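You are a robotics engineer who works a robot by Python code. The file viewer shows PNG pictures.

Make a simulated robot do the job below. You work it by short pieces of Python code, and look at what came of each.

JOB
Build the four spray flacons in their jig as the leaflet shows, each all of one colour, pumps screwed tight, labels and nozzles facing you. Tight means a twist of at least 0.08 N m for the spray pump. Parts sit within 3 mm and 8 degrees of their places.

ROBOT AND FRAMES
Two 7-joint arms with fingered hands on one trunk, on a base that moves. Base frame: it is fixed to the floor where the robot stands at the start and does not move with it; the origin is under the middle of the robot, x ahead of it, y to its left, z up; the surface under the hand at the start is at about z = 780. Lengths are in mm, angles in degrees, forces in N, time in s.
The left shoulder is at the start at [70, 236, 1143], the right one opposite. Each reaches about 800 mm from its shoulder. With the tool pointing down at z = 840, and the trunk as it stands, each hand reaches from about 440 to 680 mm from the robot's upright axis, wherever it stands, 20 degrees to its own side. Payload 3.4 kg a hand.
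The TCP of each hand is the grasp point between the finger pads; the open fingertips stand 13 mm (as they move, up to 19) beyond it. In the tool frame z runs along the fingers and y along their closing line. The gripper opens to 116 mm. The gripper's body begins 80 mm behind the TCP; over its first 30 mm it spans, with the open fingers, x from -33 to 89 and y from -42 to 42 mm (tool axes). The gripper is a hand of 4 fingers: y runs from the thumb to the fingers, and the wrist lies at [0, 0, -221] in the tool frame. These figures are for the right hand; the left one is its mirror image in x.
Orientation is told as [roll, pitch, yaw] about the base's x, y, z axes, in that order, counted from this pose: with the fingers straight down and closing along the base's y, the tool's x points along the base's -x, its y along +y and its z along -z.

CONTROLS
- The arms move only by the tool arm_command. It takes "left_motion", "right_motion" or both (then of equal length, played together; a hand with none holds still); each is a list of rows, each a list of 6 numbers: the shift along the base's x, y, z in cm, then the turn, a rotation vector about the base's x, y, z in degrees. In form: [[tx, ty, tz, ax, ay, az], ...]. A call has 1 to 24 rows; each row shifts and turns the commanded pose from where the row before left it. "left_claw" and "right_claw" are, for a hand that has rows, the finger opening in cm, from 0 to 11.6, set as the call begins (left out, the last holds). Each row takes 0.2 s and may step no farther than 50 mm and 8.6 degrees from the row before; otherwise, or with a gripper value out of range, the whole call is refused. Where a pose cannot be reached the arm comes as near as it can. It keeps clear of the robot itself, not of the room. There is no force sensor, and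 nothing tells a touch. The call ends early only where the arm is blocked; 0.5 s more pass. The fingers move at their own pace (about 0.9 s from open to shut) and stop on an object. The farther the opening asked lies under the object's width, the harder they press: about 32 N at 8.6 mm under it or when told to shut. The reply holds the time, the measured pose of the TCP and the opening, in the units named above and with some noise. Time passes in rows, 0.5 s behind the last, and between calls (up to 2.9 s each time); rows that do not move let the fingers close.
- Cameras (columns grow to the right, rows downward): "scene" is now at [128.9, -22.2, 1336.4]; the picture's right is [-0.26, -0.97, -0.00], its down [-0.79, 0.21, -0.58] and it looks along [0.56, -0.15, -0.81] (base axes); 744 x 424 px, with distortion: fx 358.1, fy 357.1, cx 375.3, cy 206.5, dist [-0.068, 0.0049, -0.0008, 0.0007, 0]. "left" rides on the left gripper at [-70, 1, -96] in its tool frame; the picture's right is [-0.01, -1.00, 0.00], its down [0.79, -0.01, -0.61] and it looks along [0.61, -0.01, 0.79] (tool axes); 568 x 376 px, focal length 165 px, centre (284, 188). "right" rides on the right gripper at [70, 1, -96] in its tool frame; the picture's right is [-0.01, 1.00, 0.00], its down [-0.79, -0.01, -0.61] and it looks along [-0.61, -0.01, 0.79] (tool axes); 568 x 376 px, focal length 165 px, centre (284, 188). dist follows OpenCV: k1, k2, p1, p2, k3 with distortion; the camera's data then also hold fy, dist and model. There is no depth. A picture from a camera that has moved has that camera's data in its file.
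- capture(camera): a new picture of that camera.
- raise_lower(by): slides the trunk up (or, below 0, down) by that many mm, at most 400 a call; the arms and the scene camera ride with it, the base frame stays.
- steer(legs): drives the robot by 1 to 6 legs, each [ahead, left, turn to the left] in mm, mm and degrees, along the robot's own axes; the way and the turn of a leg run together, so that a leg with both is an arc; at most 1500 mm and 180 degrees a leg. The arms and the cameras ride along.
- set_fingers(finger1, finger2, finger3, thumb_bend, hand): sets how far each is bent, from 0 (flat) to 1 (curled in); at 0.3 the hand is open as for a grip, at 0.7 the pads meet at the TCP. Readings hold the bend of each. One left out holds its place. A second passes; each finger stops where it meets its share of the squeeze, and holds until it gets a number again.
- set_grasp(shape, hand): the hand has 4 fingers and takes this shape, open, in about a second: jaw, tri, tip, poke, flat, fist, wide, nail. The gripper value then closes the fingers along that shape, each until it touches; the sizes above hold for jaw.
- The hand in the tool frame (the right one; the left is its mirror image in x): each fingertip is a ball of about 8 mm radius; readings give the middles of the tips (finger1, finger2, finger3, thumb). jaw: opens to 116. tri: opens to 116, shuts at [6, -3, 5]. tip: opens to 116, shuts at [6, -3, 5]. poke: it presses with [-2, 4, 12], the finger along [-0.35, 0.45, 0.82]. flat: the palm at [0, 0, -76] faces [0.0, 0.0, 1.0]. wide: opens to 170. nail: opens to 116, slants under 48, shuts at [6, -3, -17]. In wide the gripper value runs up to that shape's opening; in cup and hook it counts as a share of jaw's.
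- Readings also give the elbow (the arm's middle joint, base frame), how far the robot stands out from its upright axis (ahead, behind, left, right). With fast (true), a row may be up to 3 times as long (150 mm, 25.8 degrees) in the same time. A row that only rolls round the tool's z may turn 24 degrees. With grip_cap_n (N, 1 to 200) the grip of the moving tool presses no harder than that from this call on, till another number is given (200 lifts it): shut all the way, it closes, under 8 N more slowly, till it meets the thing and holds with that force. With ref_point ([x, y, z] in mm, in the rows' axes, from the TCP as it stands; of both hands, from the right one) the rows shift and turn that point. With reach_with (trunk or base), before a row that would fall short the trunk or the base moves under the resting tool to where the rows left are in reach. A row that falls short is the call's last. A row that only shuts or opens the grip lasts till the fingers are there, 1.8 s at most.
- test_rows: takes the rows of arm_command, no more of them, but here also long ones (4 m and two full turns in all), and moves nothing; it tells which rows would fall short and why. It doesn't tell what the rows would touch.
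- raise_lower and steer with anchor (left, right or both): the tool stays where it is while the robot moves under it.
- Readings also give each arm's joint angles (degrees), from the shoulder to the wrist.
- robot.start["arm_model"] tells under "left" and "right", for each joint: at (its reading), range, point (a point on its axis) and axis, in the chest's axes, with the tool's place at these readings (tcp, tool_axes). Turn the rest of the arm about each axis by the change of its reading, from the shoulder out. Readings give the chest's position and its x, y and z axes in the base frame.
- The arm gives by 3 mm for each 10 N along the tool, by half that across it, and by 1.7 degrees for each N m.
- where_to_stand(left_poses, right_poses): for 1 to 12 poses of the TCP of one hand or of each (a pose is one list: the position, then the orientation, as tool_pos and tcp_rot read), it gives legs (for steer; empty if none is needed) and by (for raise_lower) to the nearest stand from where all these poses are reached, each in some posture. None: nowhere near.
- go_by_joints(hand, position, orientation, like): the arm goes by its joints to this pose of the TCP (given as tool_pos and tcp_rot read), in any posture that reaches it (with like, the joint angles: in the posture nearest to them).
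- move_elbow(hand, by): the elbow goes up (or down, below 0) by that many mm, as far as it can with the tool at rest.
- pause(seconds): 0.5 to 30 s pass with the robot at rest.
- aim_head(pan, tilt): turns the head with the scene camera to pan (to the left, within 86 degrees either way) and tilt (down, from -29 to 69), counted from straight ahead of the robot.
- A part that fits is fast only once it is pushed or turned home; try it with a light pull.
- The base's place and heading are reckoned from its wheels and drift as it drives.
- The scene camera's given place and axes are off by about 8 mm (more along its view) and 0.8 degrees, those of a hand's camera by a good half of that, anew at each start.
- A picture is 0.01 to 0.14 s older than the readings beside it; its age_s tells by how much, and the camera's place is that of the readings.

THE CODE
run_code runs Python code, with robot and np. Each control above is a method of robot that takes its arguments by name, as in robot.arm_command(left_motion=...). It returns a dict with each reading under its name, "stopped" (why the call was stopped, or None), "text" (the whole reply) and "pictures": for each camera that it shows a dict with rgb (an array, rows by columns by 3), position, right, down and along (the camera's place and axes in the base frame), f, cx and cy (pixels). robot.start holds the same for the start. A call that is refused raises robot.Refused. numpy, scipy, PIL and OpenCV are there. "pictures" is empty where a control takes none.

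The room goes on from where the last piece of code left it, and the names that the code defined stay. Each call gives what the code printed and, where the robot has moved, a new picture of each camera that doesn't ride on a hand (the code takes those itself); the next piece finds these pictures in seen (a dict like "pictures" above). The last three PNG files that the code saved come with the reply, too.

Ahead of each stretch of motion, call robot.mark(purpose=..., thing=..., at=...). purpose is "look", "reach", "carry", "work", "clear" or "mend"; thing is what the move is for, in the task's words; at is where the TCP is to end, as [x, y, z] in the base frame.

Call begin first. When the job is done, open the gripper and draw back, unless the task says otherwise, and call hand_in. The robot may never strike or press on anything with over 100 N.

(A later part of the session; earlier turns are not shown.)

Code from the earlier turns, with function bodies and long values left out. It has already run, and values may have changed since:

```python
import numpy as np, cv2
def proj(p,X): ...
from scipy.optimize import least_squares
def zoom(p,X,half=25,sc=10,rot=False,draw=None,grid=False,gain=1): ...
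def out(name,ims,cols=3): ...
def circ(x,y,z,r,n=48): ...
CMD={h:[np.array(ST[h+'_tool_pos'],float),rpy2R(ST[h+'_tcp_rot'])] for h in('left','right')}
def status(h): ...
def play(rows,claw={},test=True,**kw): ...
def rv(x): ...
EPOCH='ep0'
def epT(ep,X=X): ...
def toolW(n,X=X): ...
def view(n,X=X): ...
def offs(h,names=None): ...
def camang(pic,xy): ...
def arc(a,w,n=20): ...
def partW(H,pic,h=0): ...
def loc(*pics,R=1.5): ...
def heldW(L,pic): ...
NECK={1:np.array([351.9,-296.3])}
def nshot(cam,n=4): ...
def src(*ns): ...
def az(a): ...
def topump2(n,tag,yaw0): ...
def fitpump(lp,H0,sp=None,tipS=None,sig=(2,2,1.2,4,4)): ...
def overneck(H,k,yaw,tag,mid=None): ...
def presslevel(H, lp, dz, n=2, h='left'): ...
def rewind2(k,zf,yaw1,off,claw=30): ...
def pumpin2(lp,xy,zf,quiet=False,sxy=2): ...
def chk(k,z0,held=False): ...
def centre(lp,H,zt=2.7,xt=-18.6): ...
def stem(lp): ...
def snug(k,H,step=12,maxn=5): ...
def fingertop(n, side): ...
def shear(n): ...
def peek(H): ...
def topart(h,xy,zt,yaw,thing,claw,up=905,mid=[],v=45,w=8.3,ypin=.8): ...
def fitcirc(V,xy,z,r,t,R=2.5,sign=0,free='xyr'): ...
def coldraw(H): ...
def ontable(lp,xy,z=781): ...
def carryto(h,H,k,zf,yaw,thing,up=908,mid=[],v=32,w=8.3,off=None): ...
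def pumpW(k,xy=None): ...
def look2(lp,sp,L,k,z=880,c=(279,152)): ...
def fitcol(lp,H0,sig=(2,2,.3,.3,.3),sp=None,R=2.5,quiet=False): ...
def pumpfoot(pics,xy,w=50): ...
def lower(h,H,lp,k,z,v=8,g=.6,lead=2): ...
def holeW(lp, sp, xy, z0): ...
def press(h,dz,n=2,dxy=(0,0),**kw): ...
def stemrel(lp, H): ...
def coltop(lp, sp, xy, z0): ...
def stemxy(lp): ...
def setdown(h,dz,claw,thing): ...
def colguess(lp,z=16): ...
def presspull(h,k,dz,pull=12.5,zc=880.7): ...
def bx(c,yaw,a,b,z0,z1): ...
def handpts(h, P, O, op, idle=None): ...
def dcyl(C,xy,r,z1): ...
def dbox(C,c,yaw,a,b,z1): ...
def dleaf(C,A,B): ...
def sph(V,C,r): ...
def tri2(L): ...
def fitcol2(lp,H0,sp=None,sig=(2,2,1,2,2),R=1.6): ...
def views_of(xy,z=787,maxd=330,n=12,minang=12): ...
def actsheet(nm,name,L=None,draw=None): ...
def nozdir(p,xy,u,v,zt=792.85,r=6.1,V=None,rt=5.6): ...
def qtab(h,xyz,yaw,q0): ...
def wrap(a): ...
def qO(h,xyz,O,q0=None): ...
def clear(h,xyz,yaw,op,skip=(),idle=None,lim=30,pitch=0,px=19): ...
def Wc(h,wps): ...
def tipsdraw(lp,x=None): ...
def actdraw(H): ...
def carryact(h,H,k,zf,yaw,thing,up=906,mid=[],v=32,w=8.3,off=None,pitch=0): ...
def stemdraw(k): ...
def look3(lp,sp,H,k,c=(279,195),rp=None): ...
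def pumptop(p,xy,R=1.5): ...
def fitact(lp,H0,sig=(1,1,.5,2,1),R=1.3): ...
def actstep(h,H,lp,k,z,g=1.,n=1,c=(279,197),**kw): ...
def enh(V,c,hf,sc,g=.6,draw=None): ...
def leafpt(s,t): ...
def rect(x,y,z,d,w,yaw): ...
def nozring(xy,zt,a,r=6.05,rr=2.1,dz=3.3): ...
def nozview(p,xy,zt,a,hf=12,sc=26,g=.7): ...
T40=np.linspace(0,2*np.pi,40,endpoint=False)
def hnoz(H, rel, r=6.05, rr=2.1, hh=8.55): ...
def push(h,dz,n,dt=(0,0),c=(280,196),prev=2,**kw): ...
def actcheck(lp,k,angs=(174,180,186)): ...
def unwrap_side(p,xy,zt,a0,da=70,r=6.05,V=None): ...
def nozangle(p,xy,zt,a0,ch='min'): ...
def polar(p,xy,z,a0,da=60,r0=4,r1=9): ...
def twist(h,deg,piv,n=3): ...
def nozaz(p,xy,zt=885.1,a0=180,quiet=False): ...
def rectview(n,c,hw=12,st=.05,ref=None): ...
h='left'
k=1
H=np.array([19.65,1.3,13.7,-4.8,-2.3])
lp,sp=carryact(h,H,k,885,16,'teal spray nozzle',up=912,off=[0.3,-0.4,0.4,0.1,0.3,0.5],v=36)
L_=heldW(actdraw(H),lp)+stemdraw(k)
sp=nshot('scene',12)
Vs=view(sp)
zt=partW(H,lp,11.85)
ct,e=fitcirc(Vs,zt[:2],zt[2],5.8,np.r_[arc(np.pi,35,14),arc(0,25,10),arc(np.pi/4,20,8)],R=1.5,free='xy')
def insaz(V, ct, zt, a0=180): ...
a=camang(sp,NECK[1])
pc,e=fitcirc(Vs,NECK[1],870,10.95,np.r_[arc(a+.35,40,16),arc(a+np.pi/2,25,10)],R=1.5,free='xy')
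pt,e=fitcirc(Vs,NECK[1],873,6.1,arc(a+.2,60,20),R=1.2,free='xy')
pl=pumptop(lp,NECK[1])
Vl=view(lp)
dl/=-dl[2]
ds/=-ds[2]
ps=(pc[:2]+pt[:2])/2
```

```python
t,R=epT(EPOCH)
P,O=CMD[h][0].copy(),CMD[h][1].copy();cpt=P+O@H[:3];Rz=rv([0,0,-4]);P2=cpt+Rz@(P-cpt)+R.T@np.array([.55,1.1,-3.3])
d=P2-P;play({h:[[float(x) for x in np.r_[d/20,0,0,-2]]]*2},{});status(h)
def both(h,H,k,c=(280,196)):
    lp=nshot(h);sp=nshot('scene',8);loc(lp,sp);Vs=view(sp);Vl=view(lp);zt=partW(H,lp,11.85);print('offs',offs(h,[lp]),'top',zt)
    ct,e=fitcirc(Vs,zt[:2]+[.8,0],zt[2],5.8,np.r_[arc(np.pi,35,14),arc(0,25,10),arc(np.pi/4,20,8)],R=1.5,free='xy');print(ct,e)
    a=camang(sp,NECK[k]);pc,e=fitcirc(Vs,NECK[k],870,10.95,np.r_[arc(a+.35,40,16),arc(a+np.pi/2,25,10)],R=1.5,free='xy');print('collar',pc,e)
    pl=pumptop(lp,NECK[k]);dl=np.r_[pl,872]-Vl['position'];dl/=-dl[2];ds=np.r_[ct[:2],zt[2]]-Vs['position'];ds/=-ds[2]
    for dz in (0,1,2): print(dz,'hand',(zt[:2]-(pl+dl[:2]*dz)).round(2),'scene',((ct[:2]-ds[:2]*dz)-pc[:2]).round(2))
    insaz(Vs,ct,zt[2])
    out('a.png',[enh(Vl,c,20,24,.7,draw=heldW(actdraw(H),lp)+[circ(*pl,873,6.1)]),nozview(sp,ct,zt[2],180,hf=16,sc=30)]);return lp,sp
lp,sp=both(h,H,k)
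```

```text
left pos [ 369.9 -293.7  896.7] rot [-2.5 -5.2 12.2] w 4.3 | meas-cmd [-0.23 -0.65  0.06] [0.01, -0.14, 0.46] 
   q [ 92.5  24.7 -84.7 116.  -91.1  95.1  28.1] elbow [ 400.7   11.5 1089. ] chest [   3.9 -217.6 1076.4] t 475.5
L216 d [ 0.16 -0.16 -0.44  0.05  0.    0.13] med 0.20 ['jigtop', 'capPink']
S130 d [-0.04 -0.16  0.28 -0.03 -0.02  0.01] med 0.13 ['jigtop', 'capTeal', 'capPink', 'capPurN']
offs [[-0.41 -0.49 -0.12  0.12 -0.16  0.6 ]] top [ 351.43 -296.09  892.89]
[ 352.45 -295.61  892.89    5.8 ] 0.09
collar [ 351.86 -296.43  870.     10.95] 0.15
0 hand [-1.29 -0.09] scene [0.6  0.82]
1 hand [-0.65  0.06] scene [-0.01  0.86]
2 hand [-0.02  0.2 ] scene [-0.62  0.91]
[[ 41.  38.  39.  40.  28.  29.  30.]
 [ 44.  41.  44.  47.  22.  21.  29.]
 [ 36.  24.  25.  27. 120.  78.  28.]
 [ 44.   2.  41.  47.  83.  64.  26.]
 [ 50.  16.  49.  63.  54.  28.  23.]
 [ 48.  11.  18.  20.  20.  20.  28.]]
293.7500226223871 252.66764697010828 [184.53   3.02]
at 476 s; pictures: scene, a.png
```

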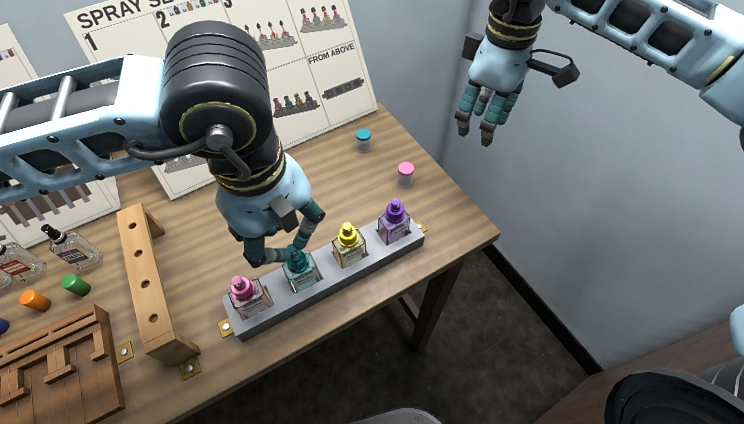

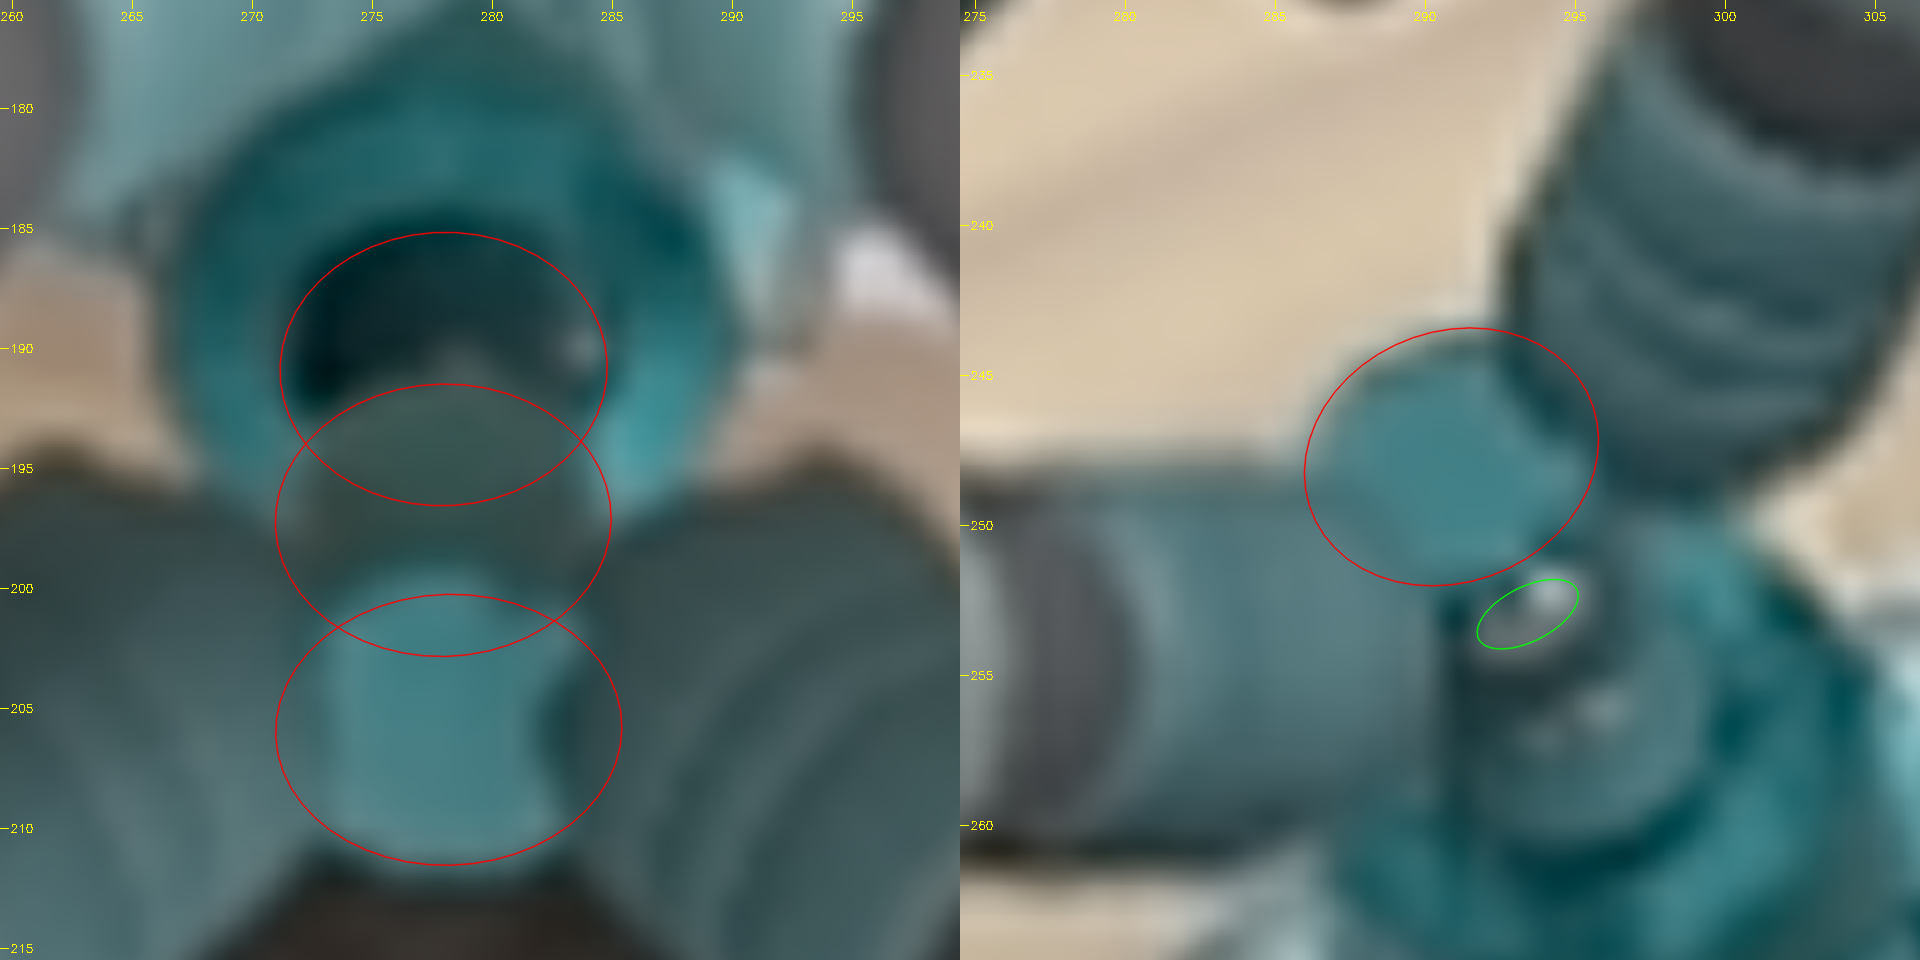

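```python
robot.mark(purpose='work',thing='teal spray nozzle',at=[370,-293,886])
lp,sp=push(h,-5.5,3,dt=(-.15,-.15),c=(280,196))
H1=fitact(lp,H);print(partW(H,lp))
```

```text
left pos [ 369.4 -292.7  892.5] rot [-2.5 -5.2 12.2] w 4.3 | meas-cmd [-0.91  0.46  1.36] [0.01, -0.14, 0.46] 
   q [ 92.   24.7 -85.  115.9 -91.6  94.7  28. ] elbow [ 403.1   12.1 1087.9] chest [   3.9 -217.9 1077.5] t 476.4
L217 d [ 0.46 -0.38 -0.36  0.   -0.02  0.02] med 0.20 ['jigtop', 'capPink']
S131 d [-0.04 -0.09  0.3  -0.02 -0.02  0.  ] med 0.11 ['jigtop', 'capTeal', 'capPink', 'capPurN']
offs [[-0.58 -0.48  1.12  0.07 -0.09  0.43]] TCP [ 369.59 -293.06  892.26] pump [ 351.89 -296.36] [19.65  1.18 17.53] [[-18.9, 4.0, 2.8], [19.0, 11.3, 3.8], [19.4, -10.0, 3.6], [-17.9, -5.9, 2.8]]
held [19.55  1.13 12.63 -8.36 -2.3 ] +- [0.72 0.2  0.9  1.19 0.93] med 0.34
[ 351.5  -296.15  876.81]
at 477 s; pictures: scene, a.png
```

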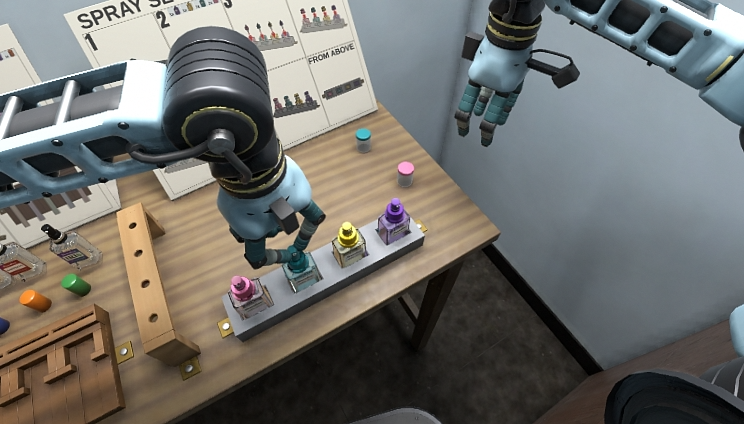

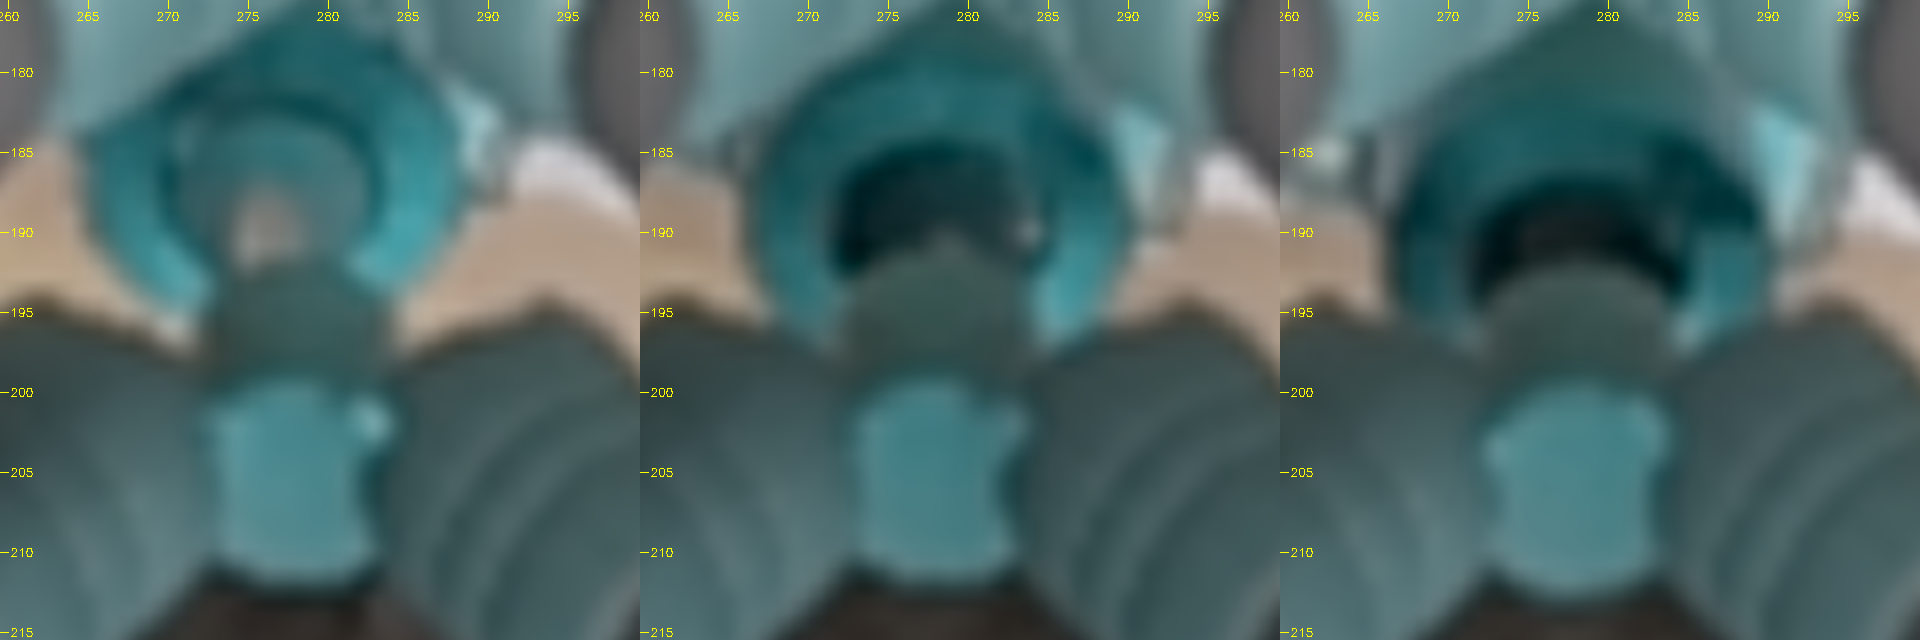

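```python
for i in list(range(175,183))+list(range(187,194))+list(range(197,205)):
    n='L%d'%i;print(n,toolW(n)[0][2].round(1),offs('left',[n])[0].round(1))
lp,sp=push(h,-6,4,dt=(.3,0),c=(280,196),grip_cap_n=28)
H1=fitact(lp,H);print(partW(H,lp))
```

```text
L175 888.8 [ 0.7 -0.3  2.  -0.   0.   0.5]
L176 888.2 [ 1.3 -0.7  3.5  0.   0.   0.4]
L177 885.1 [ 0.9 -0.   3.1  0.1  0.1  0.4]
L178 886.3 [ 0.3 -2.3  0.3 -0.   0.3  0.4]
L179 890.6 [-0.1 -1.   0.5 -0.1  0.3  0.5]
L180 883.7 [ 0.2 -0.9  5.2 -0.1 -0.1  0.5]
L181 885.3 [ 0.4 -2.  -0.2 -0.1  0.3  0.4]
L182 834.5 [-1.5 -0.9 -0.3 -0.2  0.2  0.5]
L187 896.9 [-0.7 -0.2  0.6  0.4  0.2  0.6]
L188 894.3 [-0.7 -0.7 -0.2  0.3  0.2  0.7]
L189 891.6 [-1.  -0.   1.6  0.3  0.1  0.7]
L190 886.3 [ 0.3 -0.3  1.8  0.4  0.   0.7]
L191 883.8 [ 0.6 -0.3  4.8  0.4 -0.2  0.8]
L192 889.7 [ 0.1 -0.2  0.3  0.3  0.3  0.8]
L193 885.1 [-0.3 -0.8  0.   0.3  0.3  0.8]
L197 824.7 [ 0.2 -0.2  0.7 -0.3  0.5  0.5]
L198 895.6 [ 1.7  0.9 -1.   0.3  0.3  0.7]
L199 895.4 [ 1.4  1.  -0.1  0.3  0.3  0.5]
L200 891.1 [0.1 0.7 0.7 0.2 0.3 0.5]
L201 885.9 [0.  1.  1.4 0.  0.4 0.5]
L202 883.9 [ 0.1  0.8  5.4 -0.1  0.5  0.5]
L203 888.3 [-1.1  0.  -0.7  0.2  0.3  0.5]
L204 885.2 [-0.9  0.7  0.   0.2  0.3  0.5]
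left pos [ 370.  -292.3  887.2] rot [-2.6 -5.2 12.2] w 4.4 | meas-cmd [-0.02  0.92  2.06] [-0.09, -0.16, 0.46] 
   q [ 91.5  24.9 -85.6 116.3 -92.4  94.   28.2] elbow [ 404.    13.4 1084.4] chest [   3.9 -218.  1077.5] t 477.9
L218 d [-0.08 -0.24 -0.52  0.03  0.01 -0.01] med 0.19 ['jigtop', 'capPink']
S132 d [ 0.08 -0.19  0.21 -0.04 -0.02 -0.  ] med 0.11 ['jigtop', 'capTeal', 'capPink', 'capPurN']
offs [[-0.87 -0.34  1.74 -0.07 -0.12  0.44]] TCP [ 369.   -292.98  886.87] pump [ 351.11 -296.65] [19.44  0.67 12.16] [[-18.9, 4.0, 2.8], [18.9, 10.1, 3.7], [19.4, -10.0, 3.6], [-17.9, -5.7, 2.5]]
held [20.18  1.37 13.06 -7.32 -2.45] +- [0.64 0.23 0.77 1.13 0.95] med 0.43
[ 350.93 -296.12  871.42]
at 478 s; pictures: scene, a.png
```

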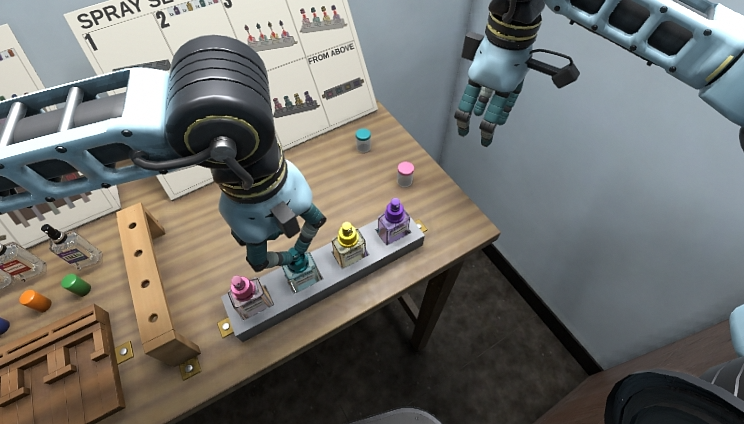

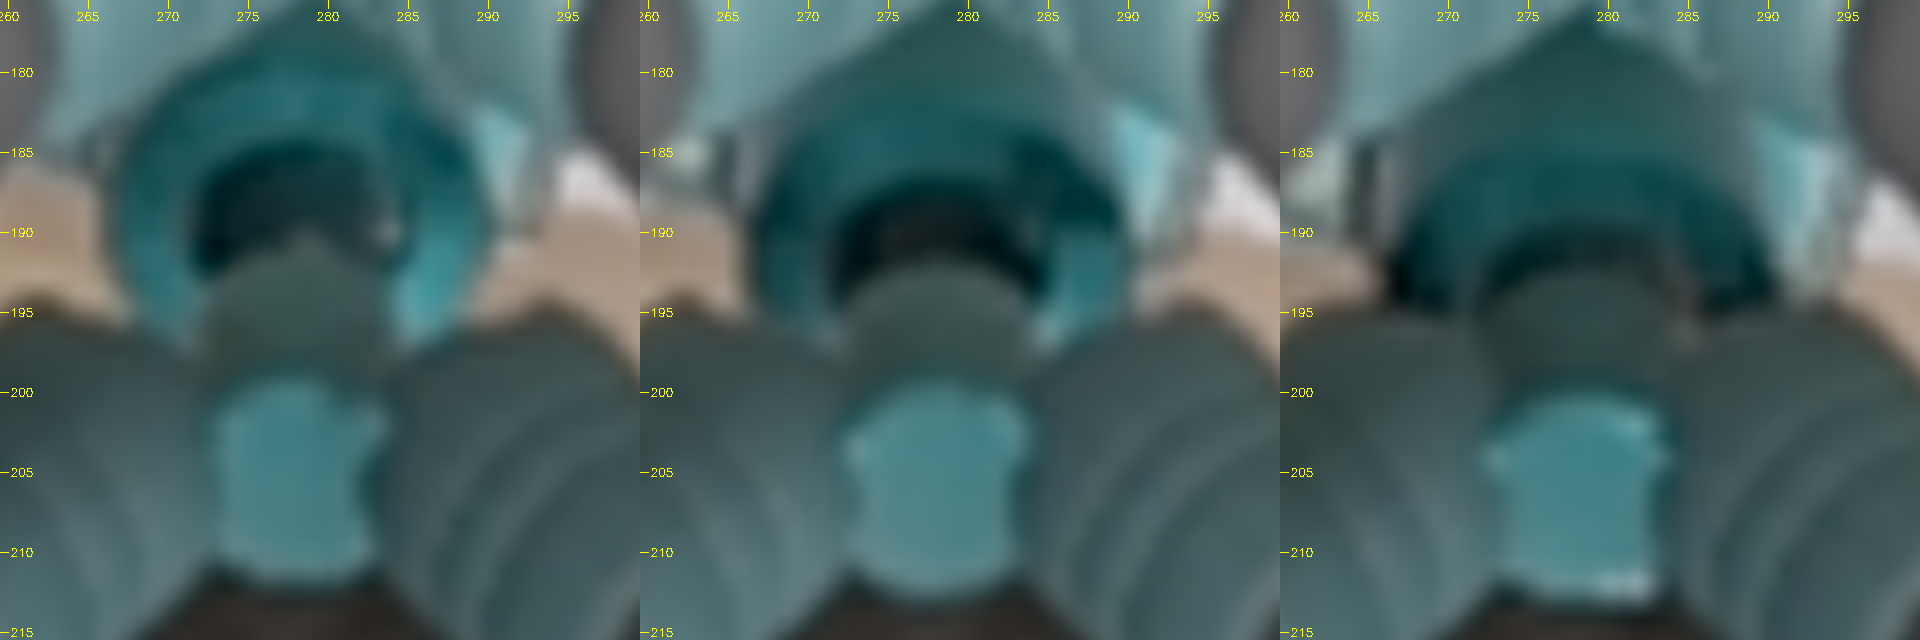

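```python
lp,sp=push(h,-5.5,4,dt=(0,-.2),c=(280,196))
H1=fitact(lp,H);print(partW(H1,lp))
```

```text
left pos [ 369.4 -292.7  885.2] rot [-2.8 -5.1 12.2] w 4.5 | meas-cmd [-0.66  0.72  5.56] [-0.3, -0.11, 0.44] 
   q [ 91.2  25.1 -85.7 116.4 -92.7  93.7  28.1] elbow [ 404.7   13.4 1087.3] chest [   4.1 -218.1 1077.2] t 478.9
L219 d [-0.31 -0.39 -0.08 -0.    0.02  0.01] med 0.22 ['jigtop', 'capPink']
S133 d [-0.06 -0.16  0.35 -0.02 -0.03 -0.02] med 0.13 ['jigtop', 'capTeal', 'capPink', 'capPurN']
offs [[-1.02 -0.04  5.69 -0.28 -0.04  0.43]] TCP [ 368.9  -292.88  885.33] pump [ 351.3  -296.62] [19.    0.51 10.69] [[-18.9, 4.0, 2.8], [18.9, 10.1, 3.7], [19.4, -10.0, 3.6], [-17.9, -5.7, 2.5]]
held [17.73  1.31 13.68  5.36 -2.24] +- [0.43 0.24 0.48 1.08 0.94] med 0.3
[ 352.67 -295.67  870.1 ]
at 479 s; pictures: scene, a.png
```

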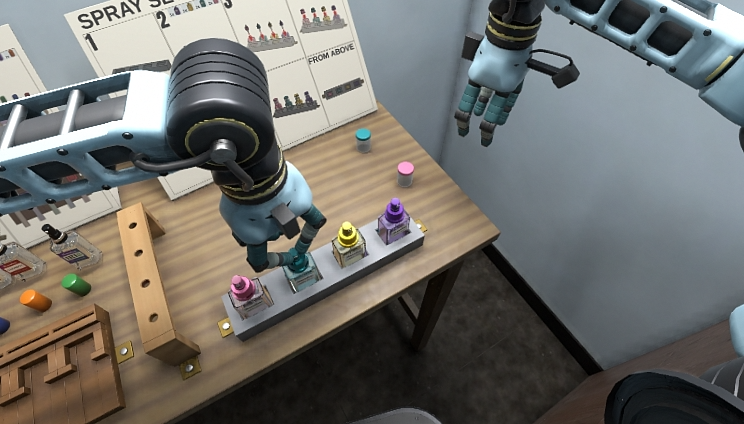

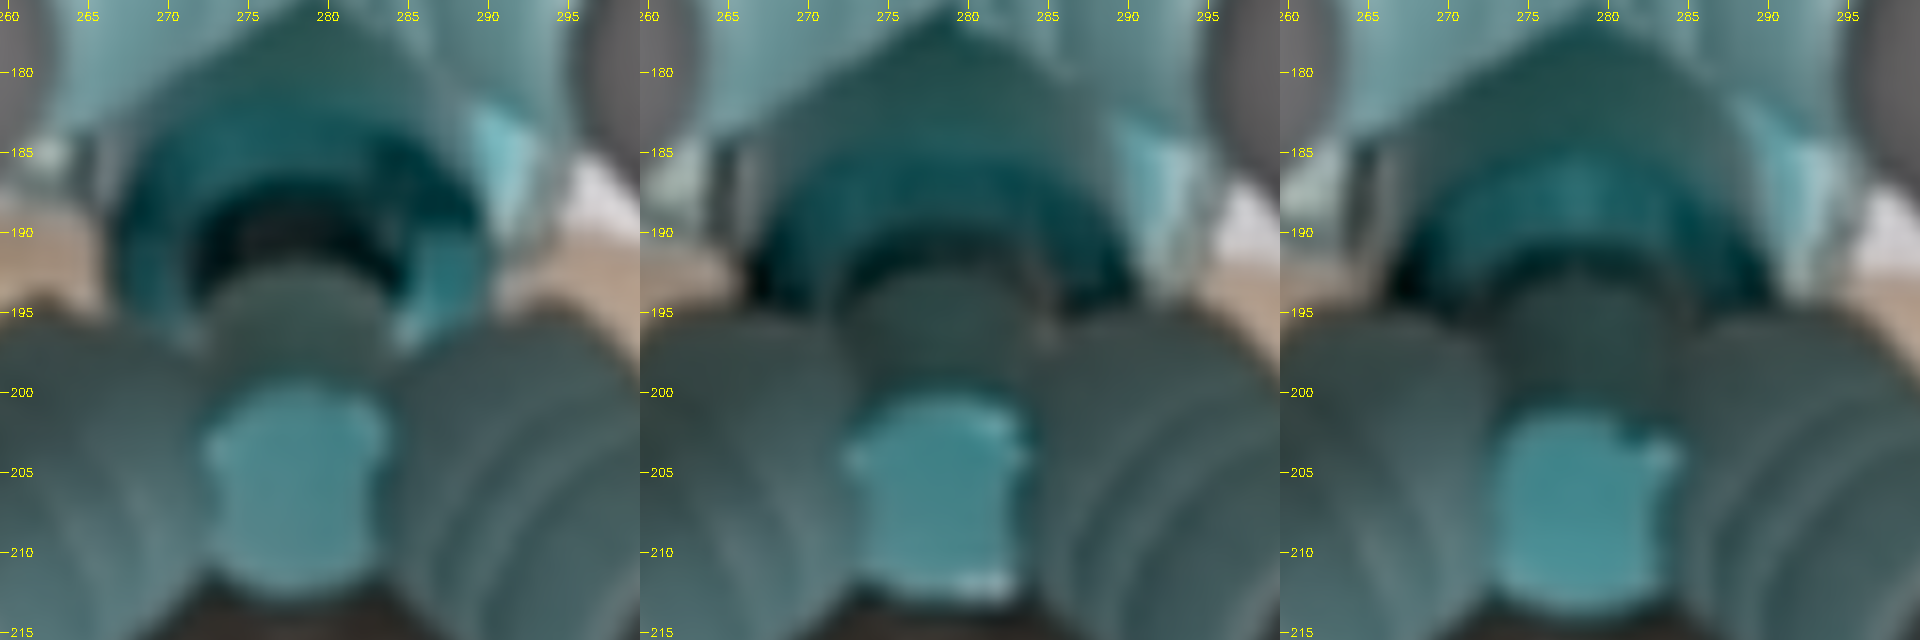

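```python
l0,s0=lp,sp
lp,sp=push(h,11,4,dt=(0,0),c=(280,196))
out('b.png',[enh(view(s_),(*NECK[1],850),32,15,.8,draw=[circ(*NECK[1],851.6,13.2)]) for s_ in (s0,sp)])
```

```text
left pos [ 369.8 -292.4  890.6] rot [-2.6 -5.3 12.2] w 4.5 | meas-cmd [-0.26  1.02 -0.04] [-0.07, -0.26, 0.46] 
   q [ 91.8  25.  -85.2 116.5 -92.1  94.4  28.3] elbow [ 404.3   12.8 1088.8] chest [   3.7 -218.1 1076.1] t 480.1
L220 d [ 0.62  0.1  -0.7   0.06 -0.03 -0.  ] med 0.19 ['jigtop', 'capPink']
S134 d [ 0.   -0.15  0.24 -0.03 -0.02  0.  ] med 0.15 ['jigtop', 'capTeal', 'capPink', 'capPurN']
offs [[-0.27  0.17 -0.34  0.   -0.34  0.43]] TCP [ 369.65 -292.67  890.29] pump [ 352.36 -295.88] [19.13  1.13 15.53] [[-18.9, 4.0, 2.8], [18.9, 10.1, 3.7], [19.4, -10.0, 3.6], [-17.9, -5.7, 2.5]]
at 480 s; pictures: scene, a.png, b.png
```

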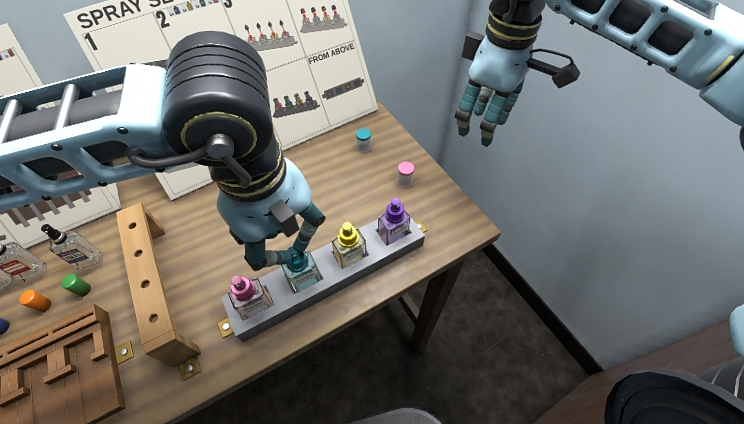

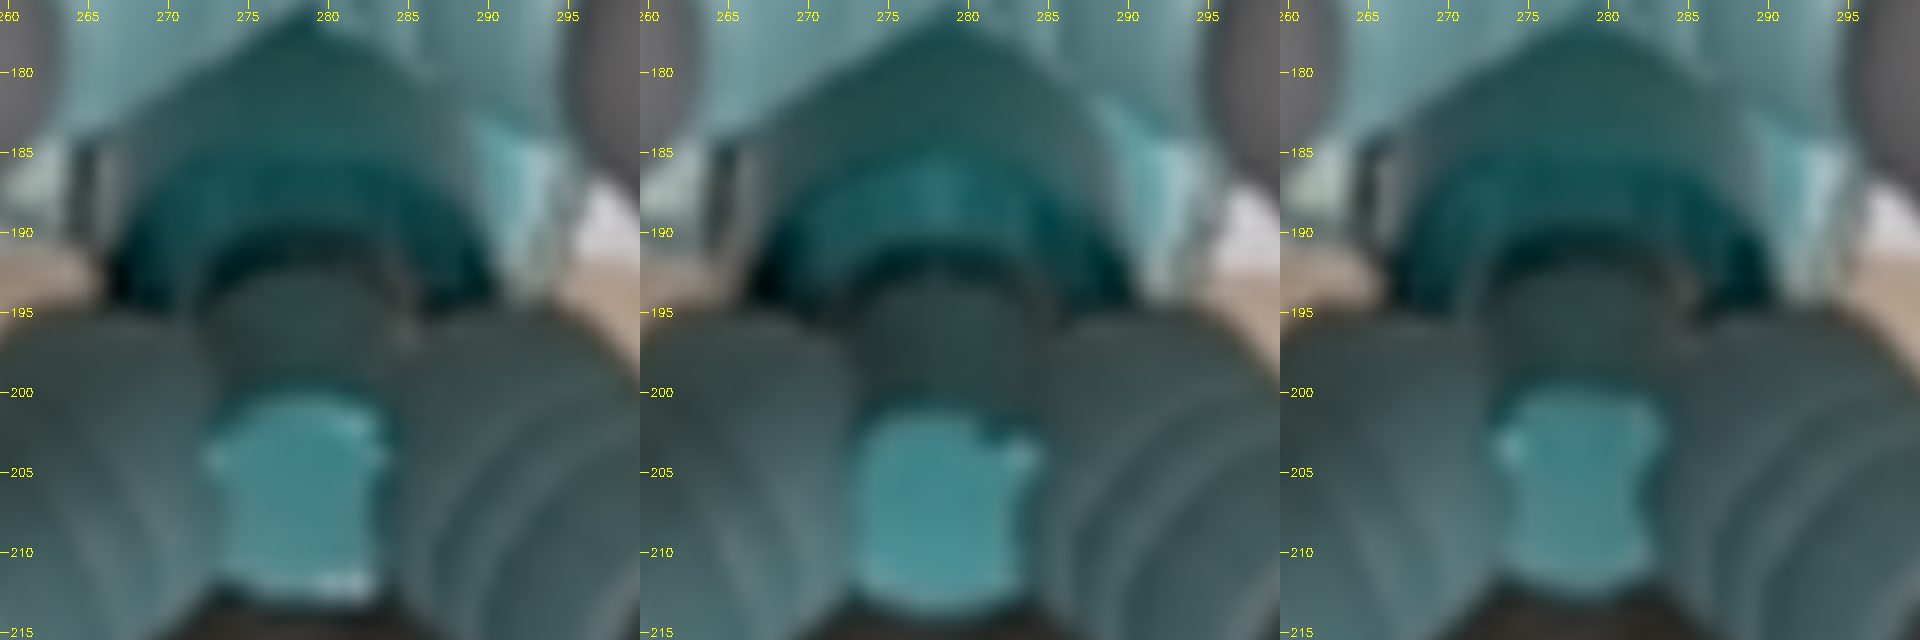

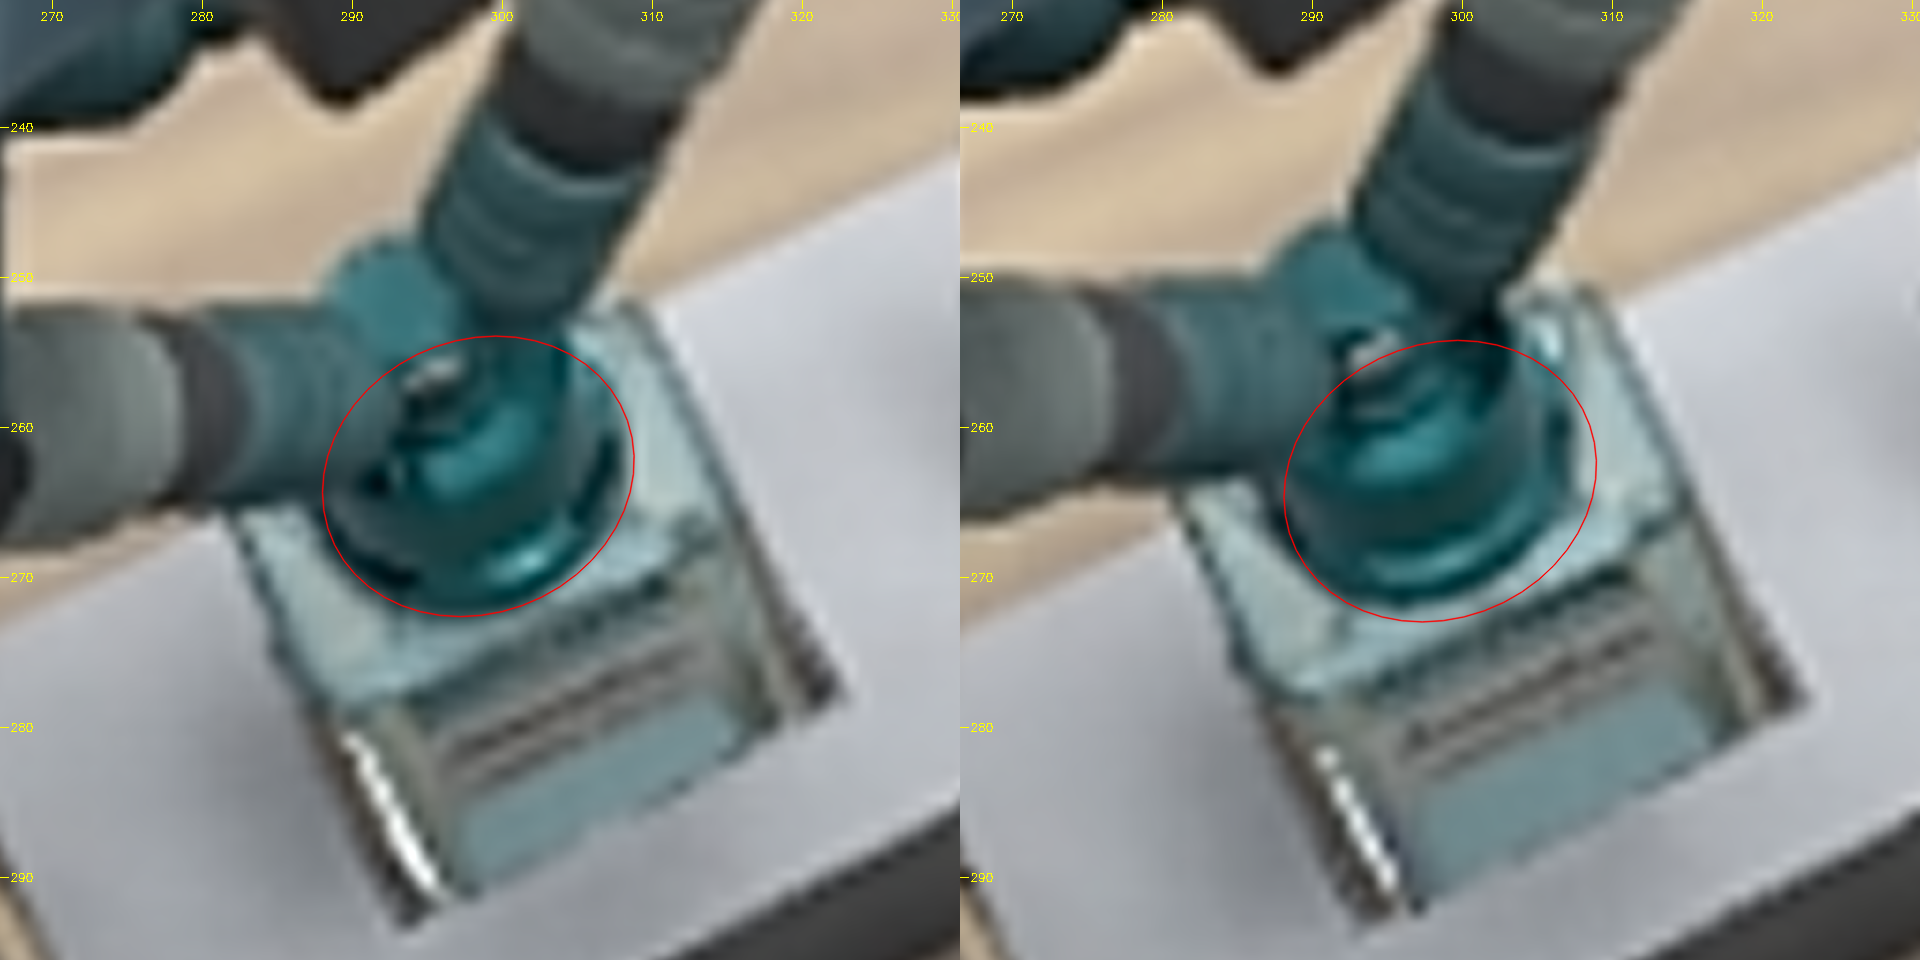

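```python
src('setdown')
play({h:[[0,0,-.2,0,0,0.]]*2},{})
robot.mark(purpose='clear',thing='teal spray nozzle',at=[370,-293,887])
play({h:[[0.]*6]*2},{h:24});status(h)
lp=nshot(h);sp=nshot('scene',12);loc(lp,sp);Vs=view(sp);Vl=view(lp)
ct,e=fitcirc(Vs,NECK[1],885.2,5.8,T40,R=1.5,free='xy');print('scene',ct,e)
cl,e=fitcirc(Vl,NECK[1],885.2,5.8,T40,R=2,free='xyr');print('hand',cl,e,pumptop(lp,NECK[1]))
out('a.png',[nozview(sp,ct,885.2,a_,hf=10,sc=31) for a_ in (173,180,187)]+[enh(Vl,(*NECK[1],878),20,15,.7,draw=[circ(*cl[:2],885.2,5.8),circ(*cl[:2],873.4,6),circ(*cl[:2],870,10.95)]),enh(Vs,(*NECK[1],878),10,31,.7)])
```

```text
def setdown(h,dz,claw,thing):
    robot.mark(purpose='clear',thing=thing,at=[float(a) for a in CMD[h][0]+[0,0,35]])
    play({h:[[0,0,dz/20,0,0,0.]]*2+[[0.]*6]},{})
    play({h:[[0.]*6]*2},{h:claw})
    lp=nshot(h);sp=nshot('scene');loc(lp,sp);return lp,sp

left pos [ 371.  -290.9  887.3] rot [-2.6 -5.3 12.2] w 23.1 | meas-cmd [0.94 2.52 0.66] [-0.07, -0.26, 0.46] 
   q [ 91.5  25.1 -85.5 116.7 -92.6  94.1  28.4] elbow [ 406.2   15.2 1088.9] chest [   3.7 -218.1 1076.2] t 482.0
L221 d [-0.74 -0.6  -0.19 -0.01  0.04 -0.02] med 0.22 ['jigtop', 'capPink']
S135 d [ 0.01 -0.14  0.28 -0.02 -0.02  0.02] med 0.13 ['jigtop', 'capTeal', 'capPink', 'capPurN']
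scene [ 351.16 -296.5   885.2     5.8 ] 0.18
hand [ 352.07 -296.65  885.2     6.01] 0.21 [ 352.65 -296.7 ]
at 482 s; pictures: scene, a.png
```

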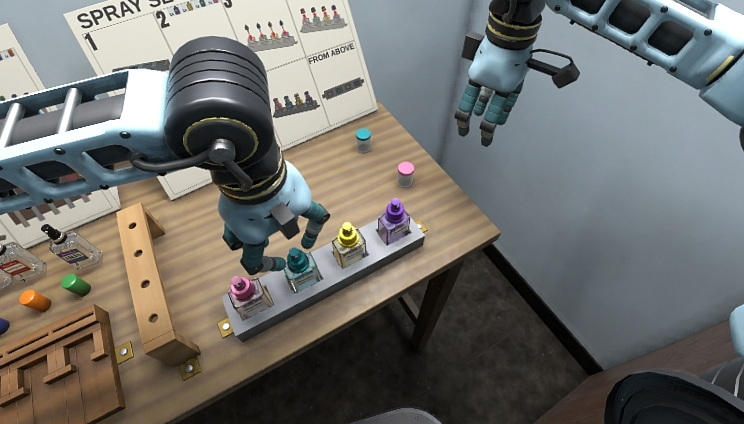

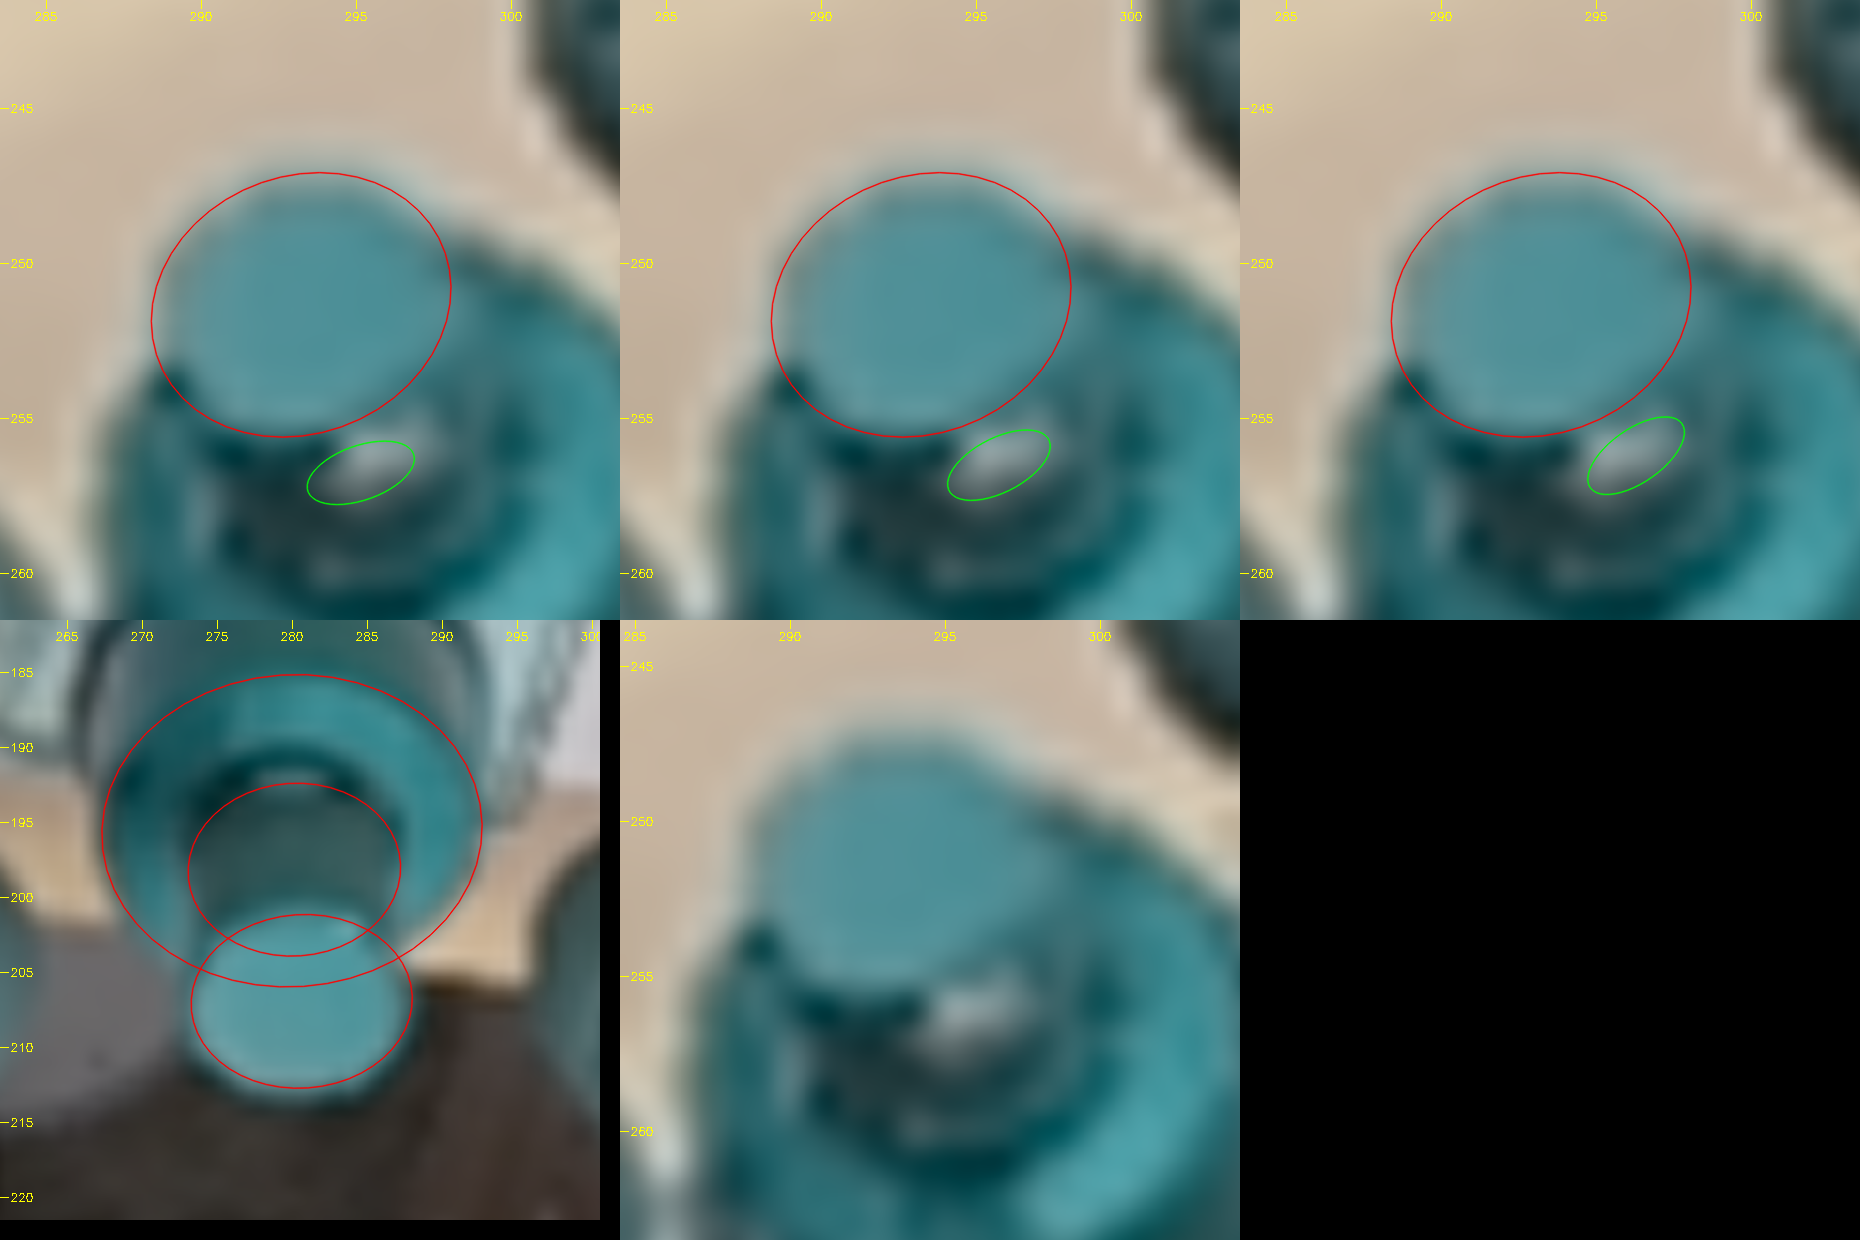

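```python
from scipy.ndimage import gaussian_filter
def insfit(pic,c0,zt,a0=182,show=False):
    V=view(pic);im=np.asarray(V['rgb'],float);cc=proj(V,np.r_[c0[:2],zt-3])[0];u0,v0=int(cc[0])-8,int(cc[1])-8;S=8;N=18
    def mask(P):
        uv=(proj(V,P)-[u0,v0]+.5)*S-.5;m=np.zeros((N*S,N*S),np.uint8);cv2.fillPoly(m,[np.round(uv*16).astype(np.int32)],255,cv2.LINE_AA,4);return m/255.
    def dn(m): return gaussian_filter(m,.55*S).reshape(N,S,N,S).mean((1,3))
    ci=proj(V,np.r_[c0[:2],zt-3.3]+6.05*az(a0))[0]-[u0,v0];U,W=np.meshgrid(np.arange(N),np.arange(N));w=np.exp(-(np.hypot(U-ci[0],W-ci[1])/3.3)**4)
    top=dn(mask(circ(*c0[:2],zt,5.9) if not isinstance(circ(*c0[:2],zt,5.9),tuple) else circ(*c0[:2],zt,5.9)[0]))
    I=im[v0:v0+N,u0:u0+N,0];best=[]
    for a in np.arange(165,200,1.):
        for dz in np.arange(2.2,4.3,.3):
            ins=dn(mask(nozring(c0,zt,a,dz=dz))-mask(nozring(c0,zt,a,rr=.6,dz=dz)))
            A=np.stack([np.ones_like(top),U,W,top,ins],-1)*w[...,None];A=A.reshape(-1,5);b=(I*w).ravel();x=np.linalg.lstsq(A,b,rcond=None)[0];best.append((np.linalg.norm(A@x-b),a,dz,x[4]))
    best.sort();return np.round(best[0],1)
for s_,l_ in (('S129','L215'),('S130','L216'),('S131','L217'),('S132','L218'),('S133','L219'),('S134','L220'),('S135',None)):
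    zt=partW(H,l_,11.85) if l_ else np.r_[NECK[1],885.2];zt[2]=max(zt[2]+1,885.2)
    ct,e=fitcirc(view(s_),zt[:2],zt[2],5.8,np.r_[arc(np.pi*.9,30,14),arc(0.1,25,10),arc(np.pi/4,20,8)],R=1.5,free='xy')
    print(s_,ct.round(2),e,insfit(s_,ct,zt[2]))
for kk in (0,2,3):
    for s_ in ('S125','S127','S129','S135'):
        c_,e=fitcirc(view(s_),NECK[kk],885.2,5.8,T40,R=1.5,free='xy');print(kk,s_,c_.round(2),e,insfit(s_,c_,885.2))
```

```text
S129 [ 351.26 -297.18  896.65    5.8 ] 0.12 [ 36.4 188.    3.1 115.4]
S130 [ 351.87 -295.7   893.89    5.8 ] 0.1 [ 70.9 182.    3.4 109.4]
S131 [ 352.29 -295.9   889.66    5.8 ] 0.13 [ 55.6 181.    2.5 120.4]
S132 [ 351.4  -295.71  885.2     5.8 ] 0.11 [ 73.8 183.    2.8 114.2]
S133 [ 350.97 -295.83  885.2     5.8 ] 0.18 [ 63.9 184.    3.1 109.2]
S134 [ 351.88 -295.06  887.61    5.8 ] 0.19 [ 63.2 185.    2.2 131.6]
S135 [ 350.57 -296.45  886.2     5.8 ] 0.11 [ 46.2 184.    2.8 122.3]
0 S125 [ 350.24 -224.92  885.2     5.8 ] 0.12 [ 98.6 173.    2.2  87.7]
0 S127 [ 350.24 -224.83  885.2     5.8 ] 0.15 [ 77.3 176.    2.2  57.9]
0 S129 [ 349.95 -225.23  885.2     5.8 ] 0.23 [116.1 165.    2.8 146.3]
0 S135 [ 350.01 -225.11  885.2     5.8 ] 0.29 [104.4 165.    2.5 143.1]
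2 S125 [ 351.55 -368.28  885.2     5.8 ] 0.2 [102.3 188.    3.4  25.7]
2 S127 [ 351.59 -368.27  885.2     5.8 ] 0.15 [109.8 184.    2.2  27.2]
2 S129 [ 351.57 -368.51  885.2     5.8 ] 0.1 [165.3 174.    2.2 165.3]
2 S135 [ 351.61 -368.46  885.2     5.8 ] 0.11 [163.6 175.    2.2 166.2]
3 S125 [ 352.46 -441.1   885.2     5.8 ] 0.19 [109.1 166.    2.2 109.2]
3 S127 [ 352.38 -441.13  885.2     5.8 ] 0.15 [105.7 166.    2.2  94.4]
3 S129 [ 352.89 -440.79  885.2     5.8 ] 0.2 [100.4 179.    2.8 110.2]
3 S135 [ 352.9  -440.83  885.2     5.8 ] 0.17 [102.2 178.    3.1 114.1]
at 482 s; pictures: none, as the robot has not moved
```

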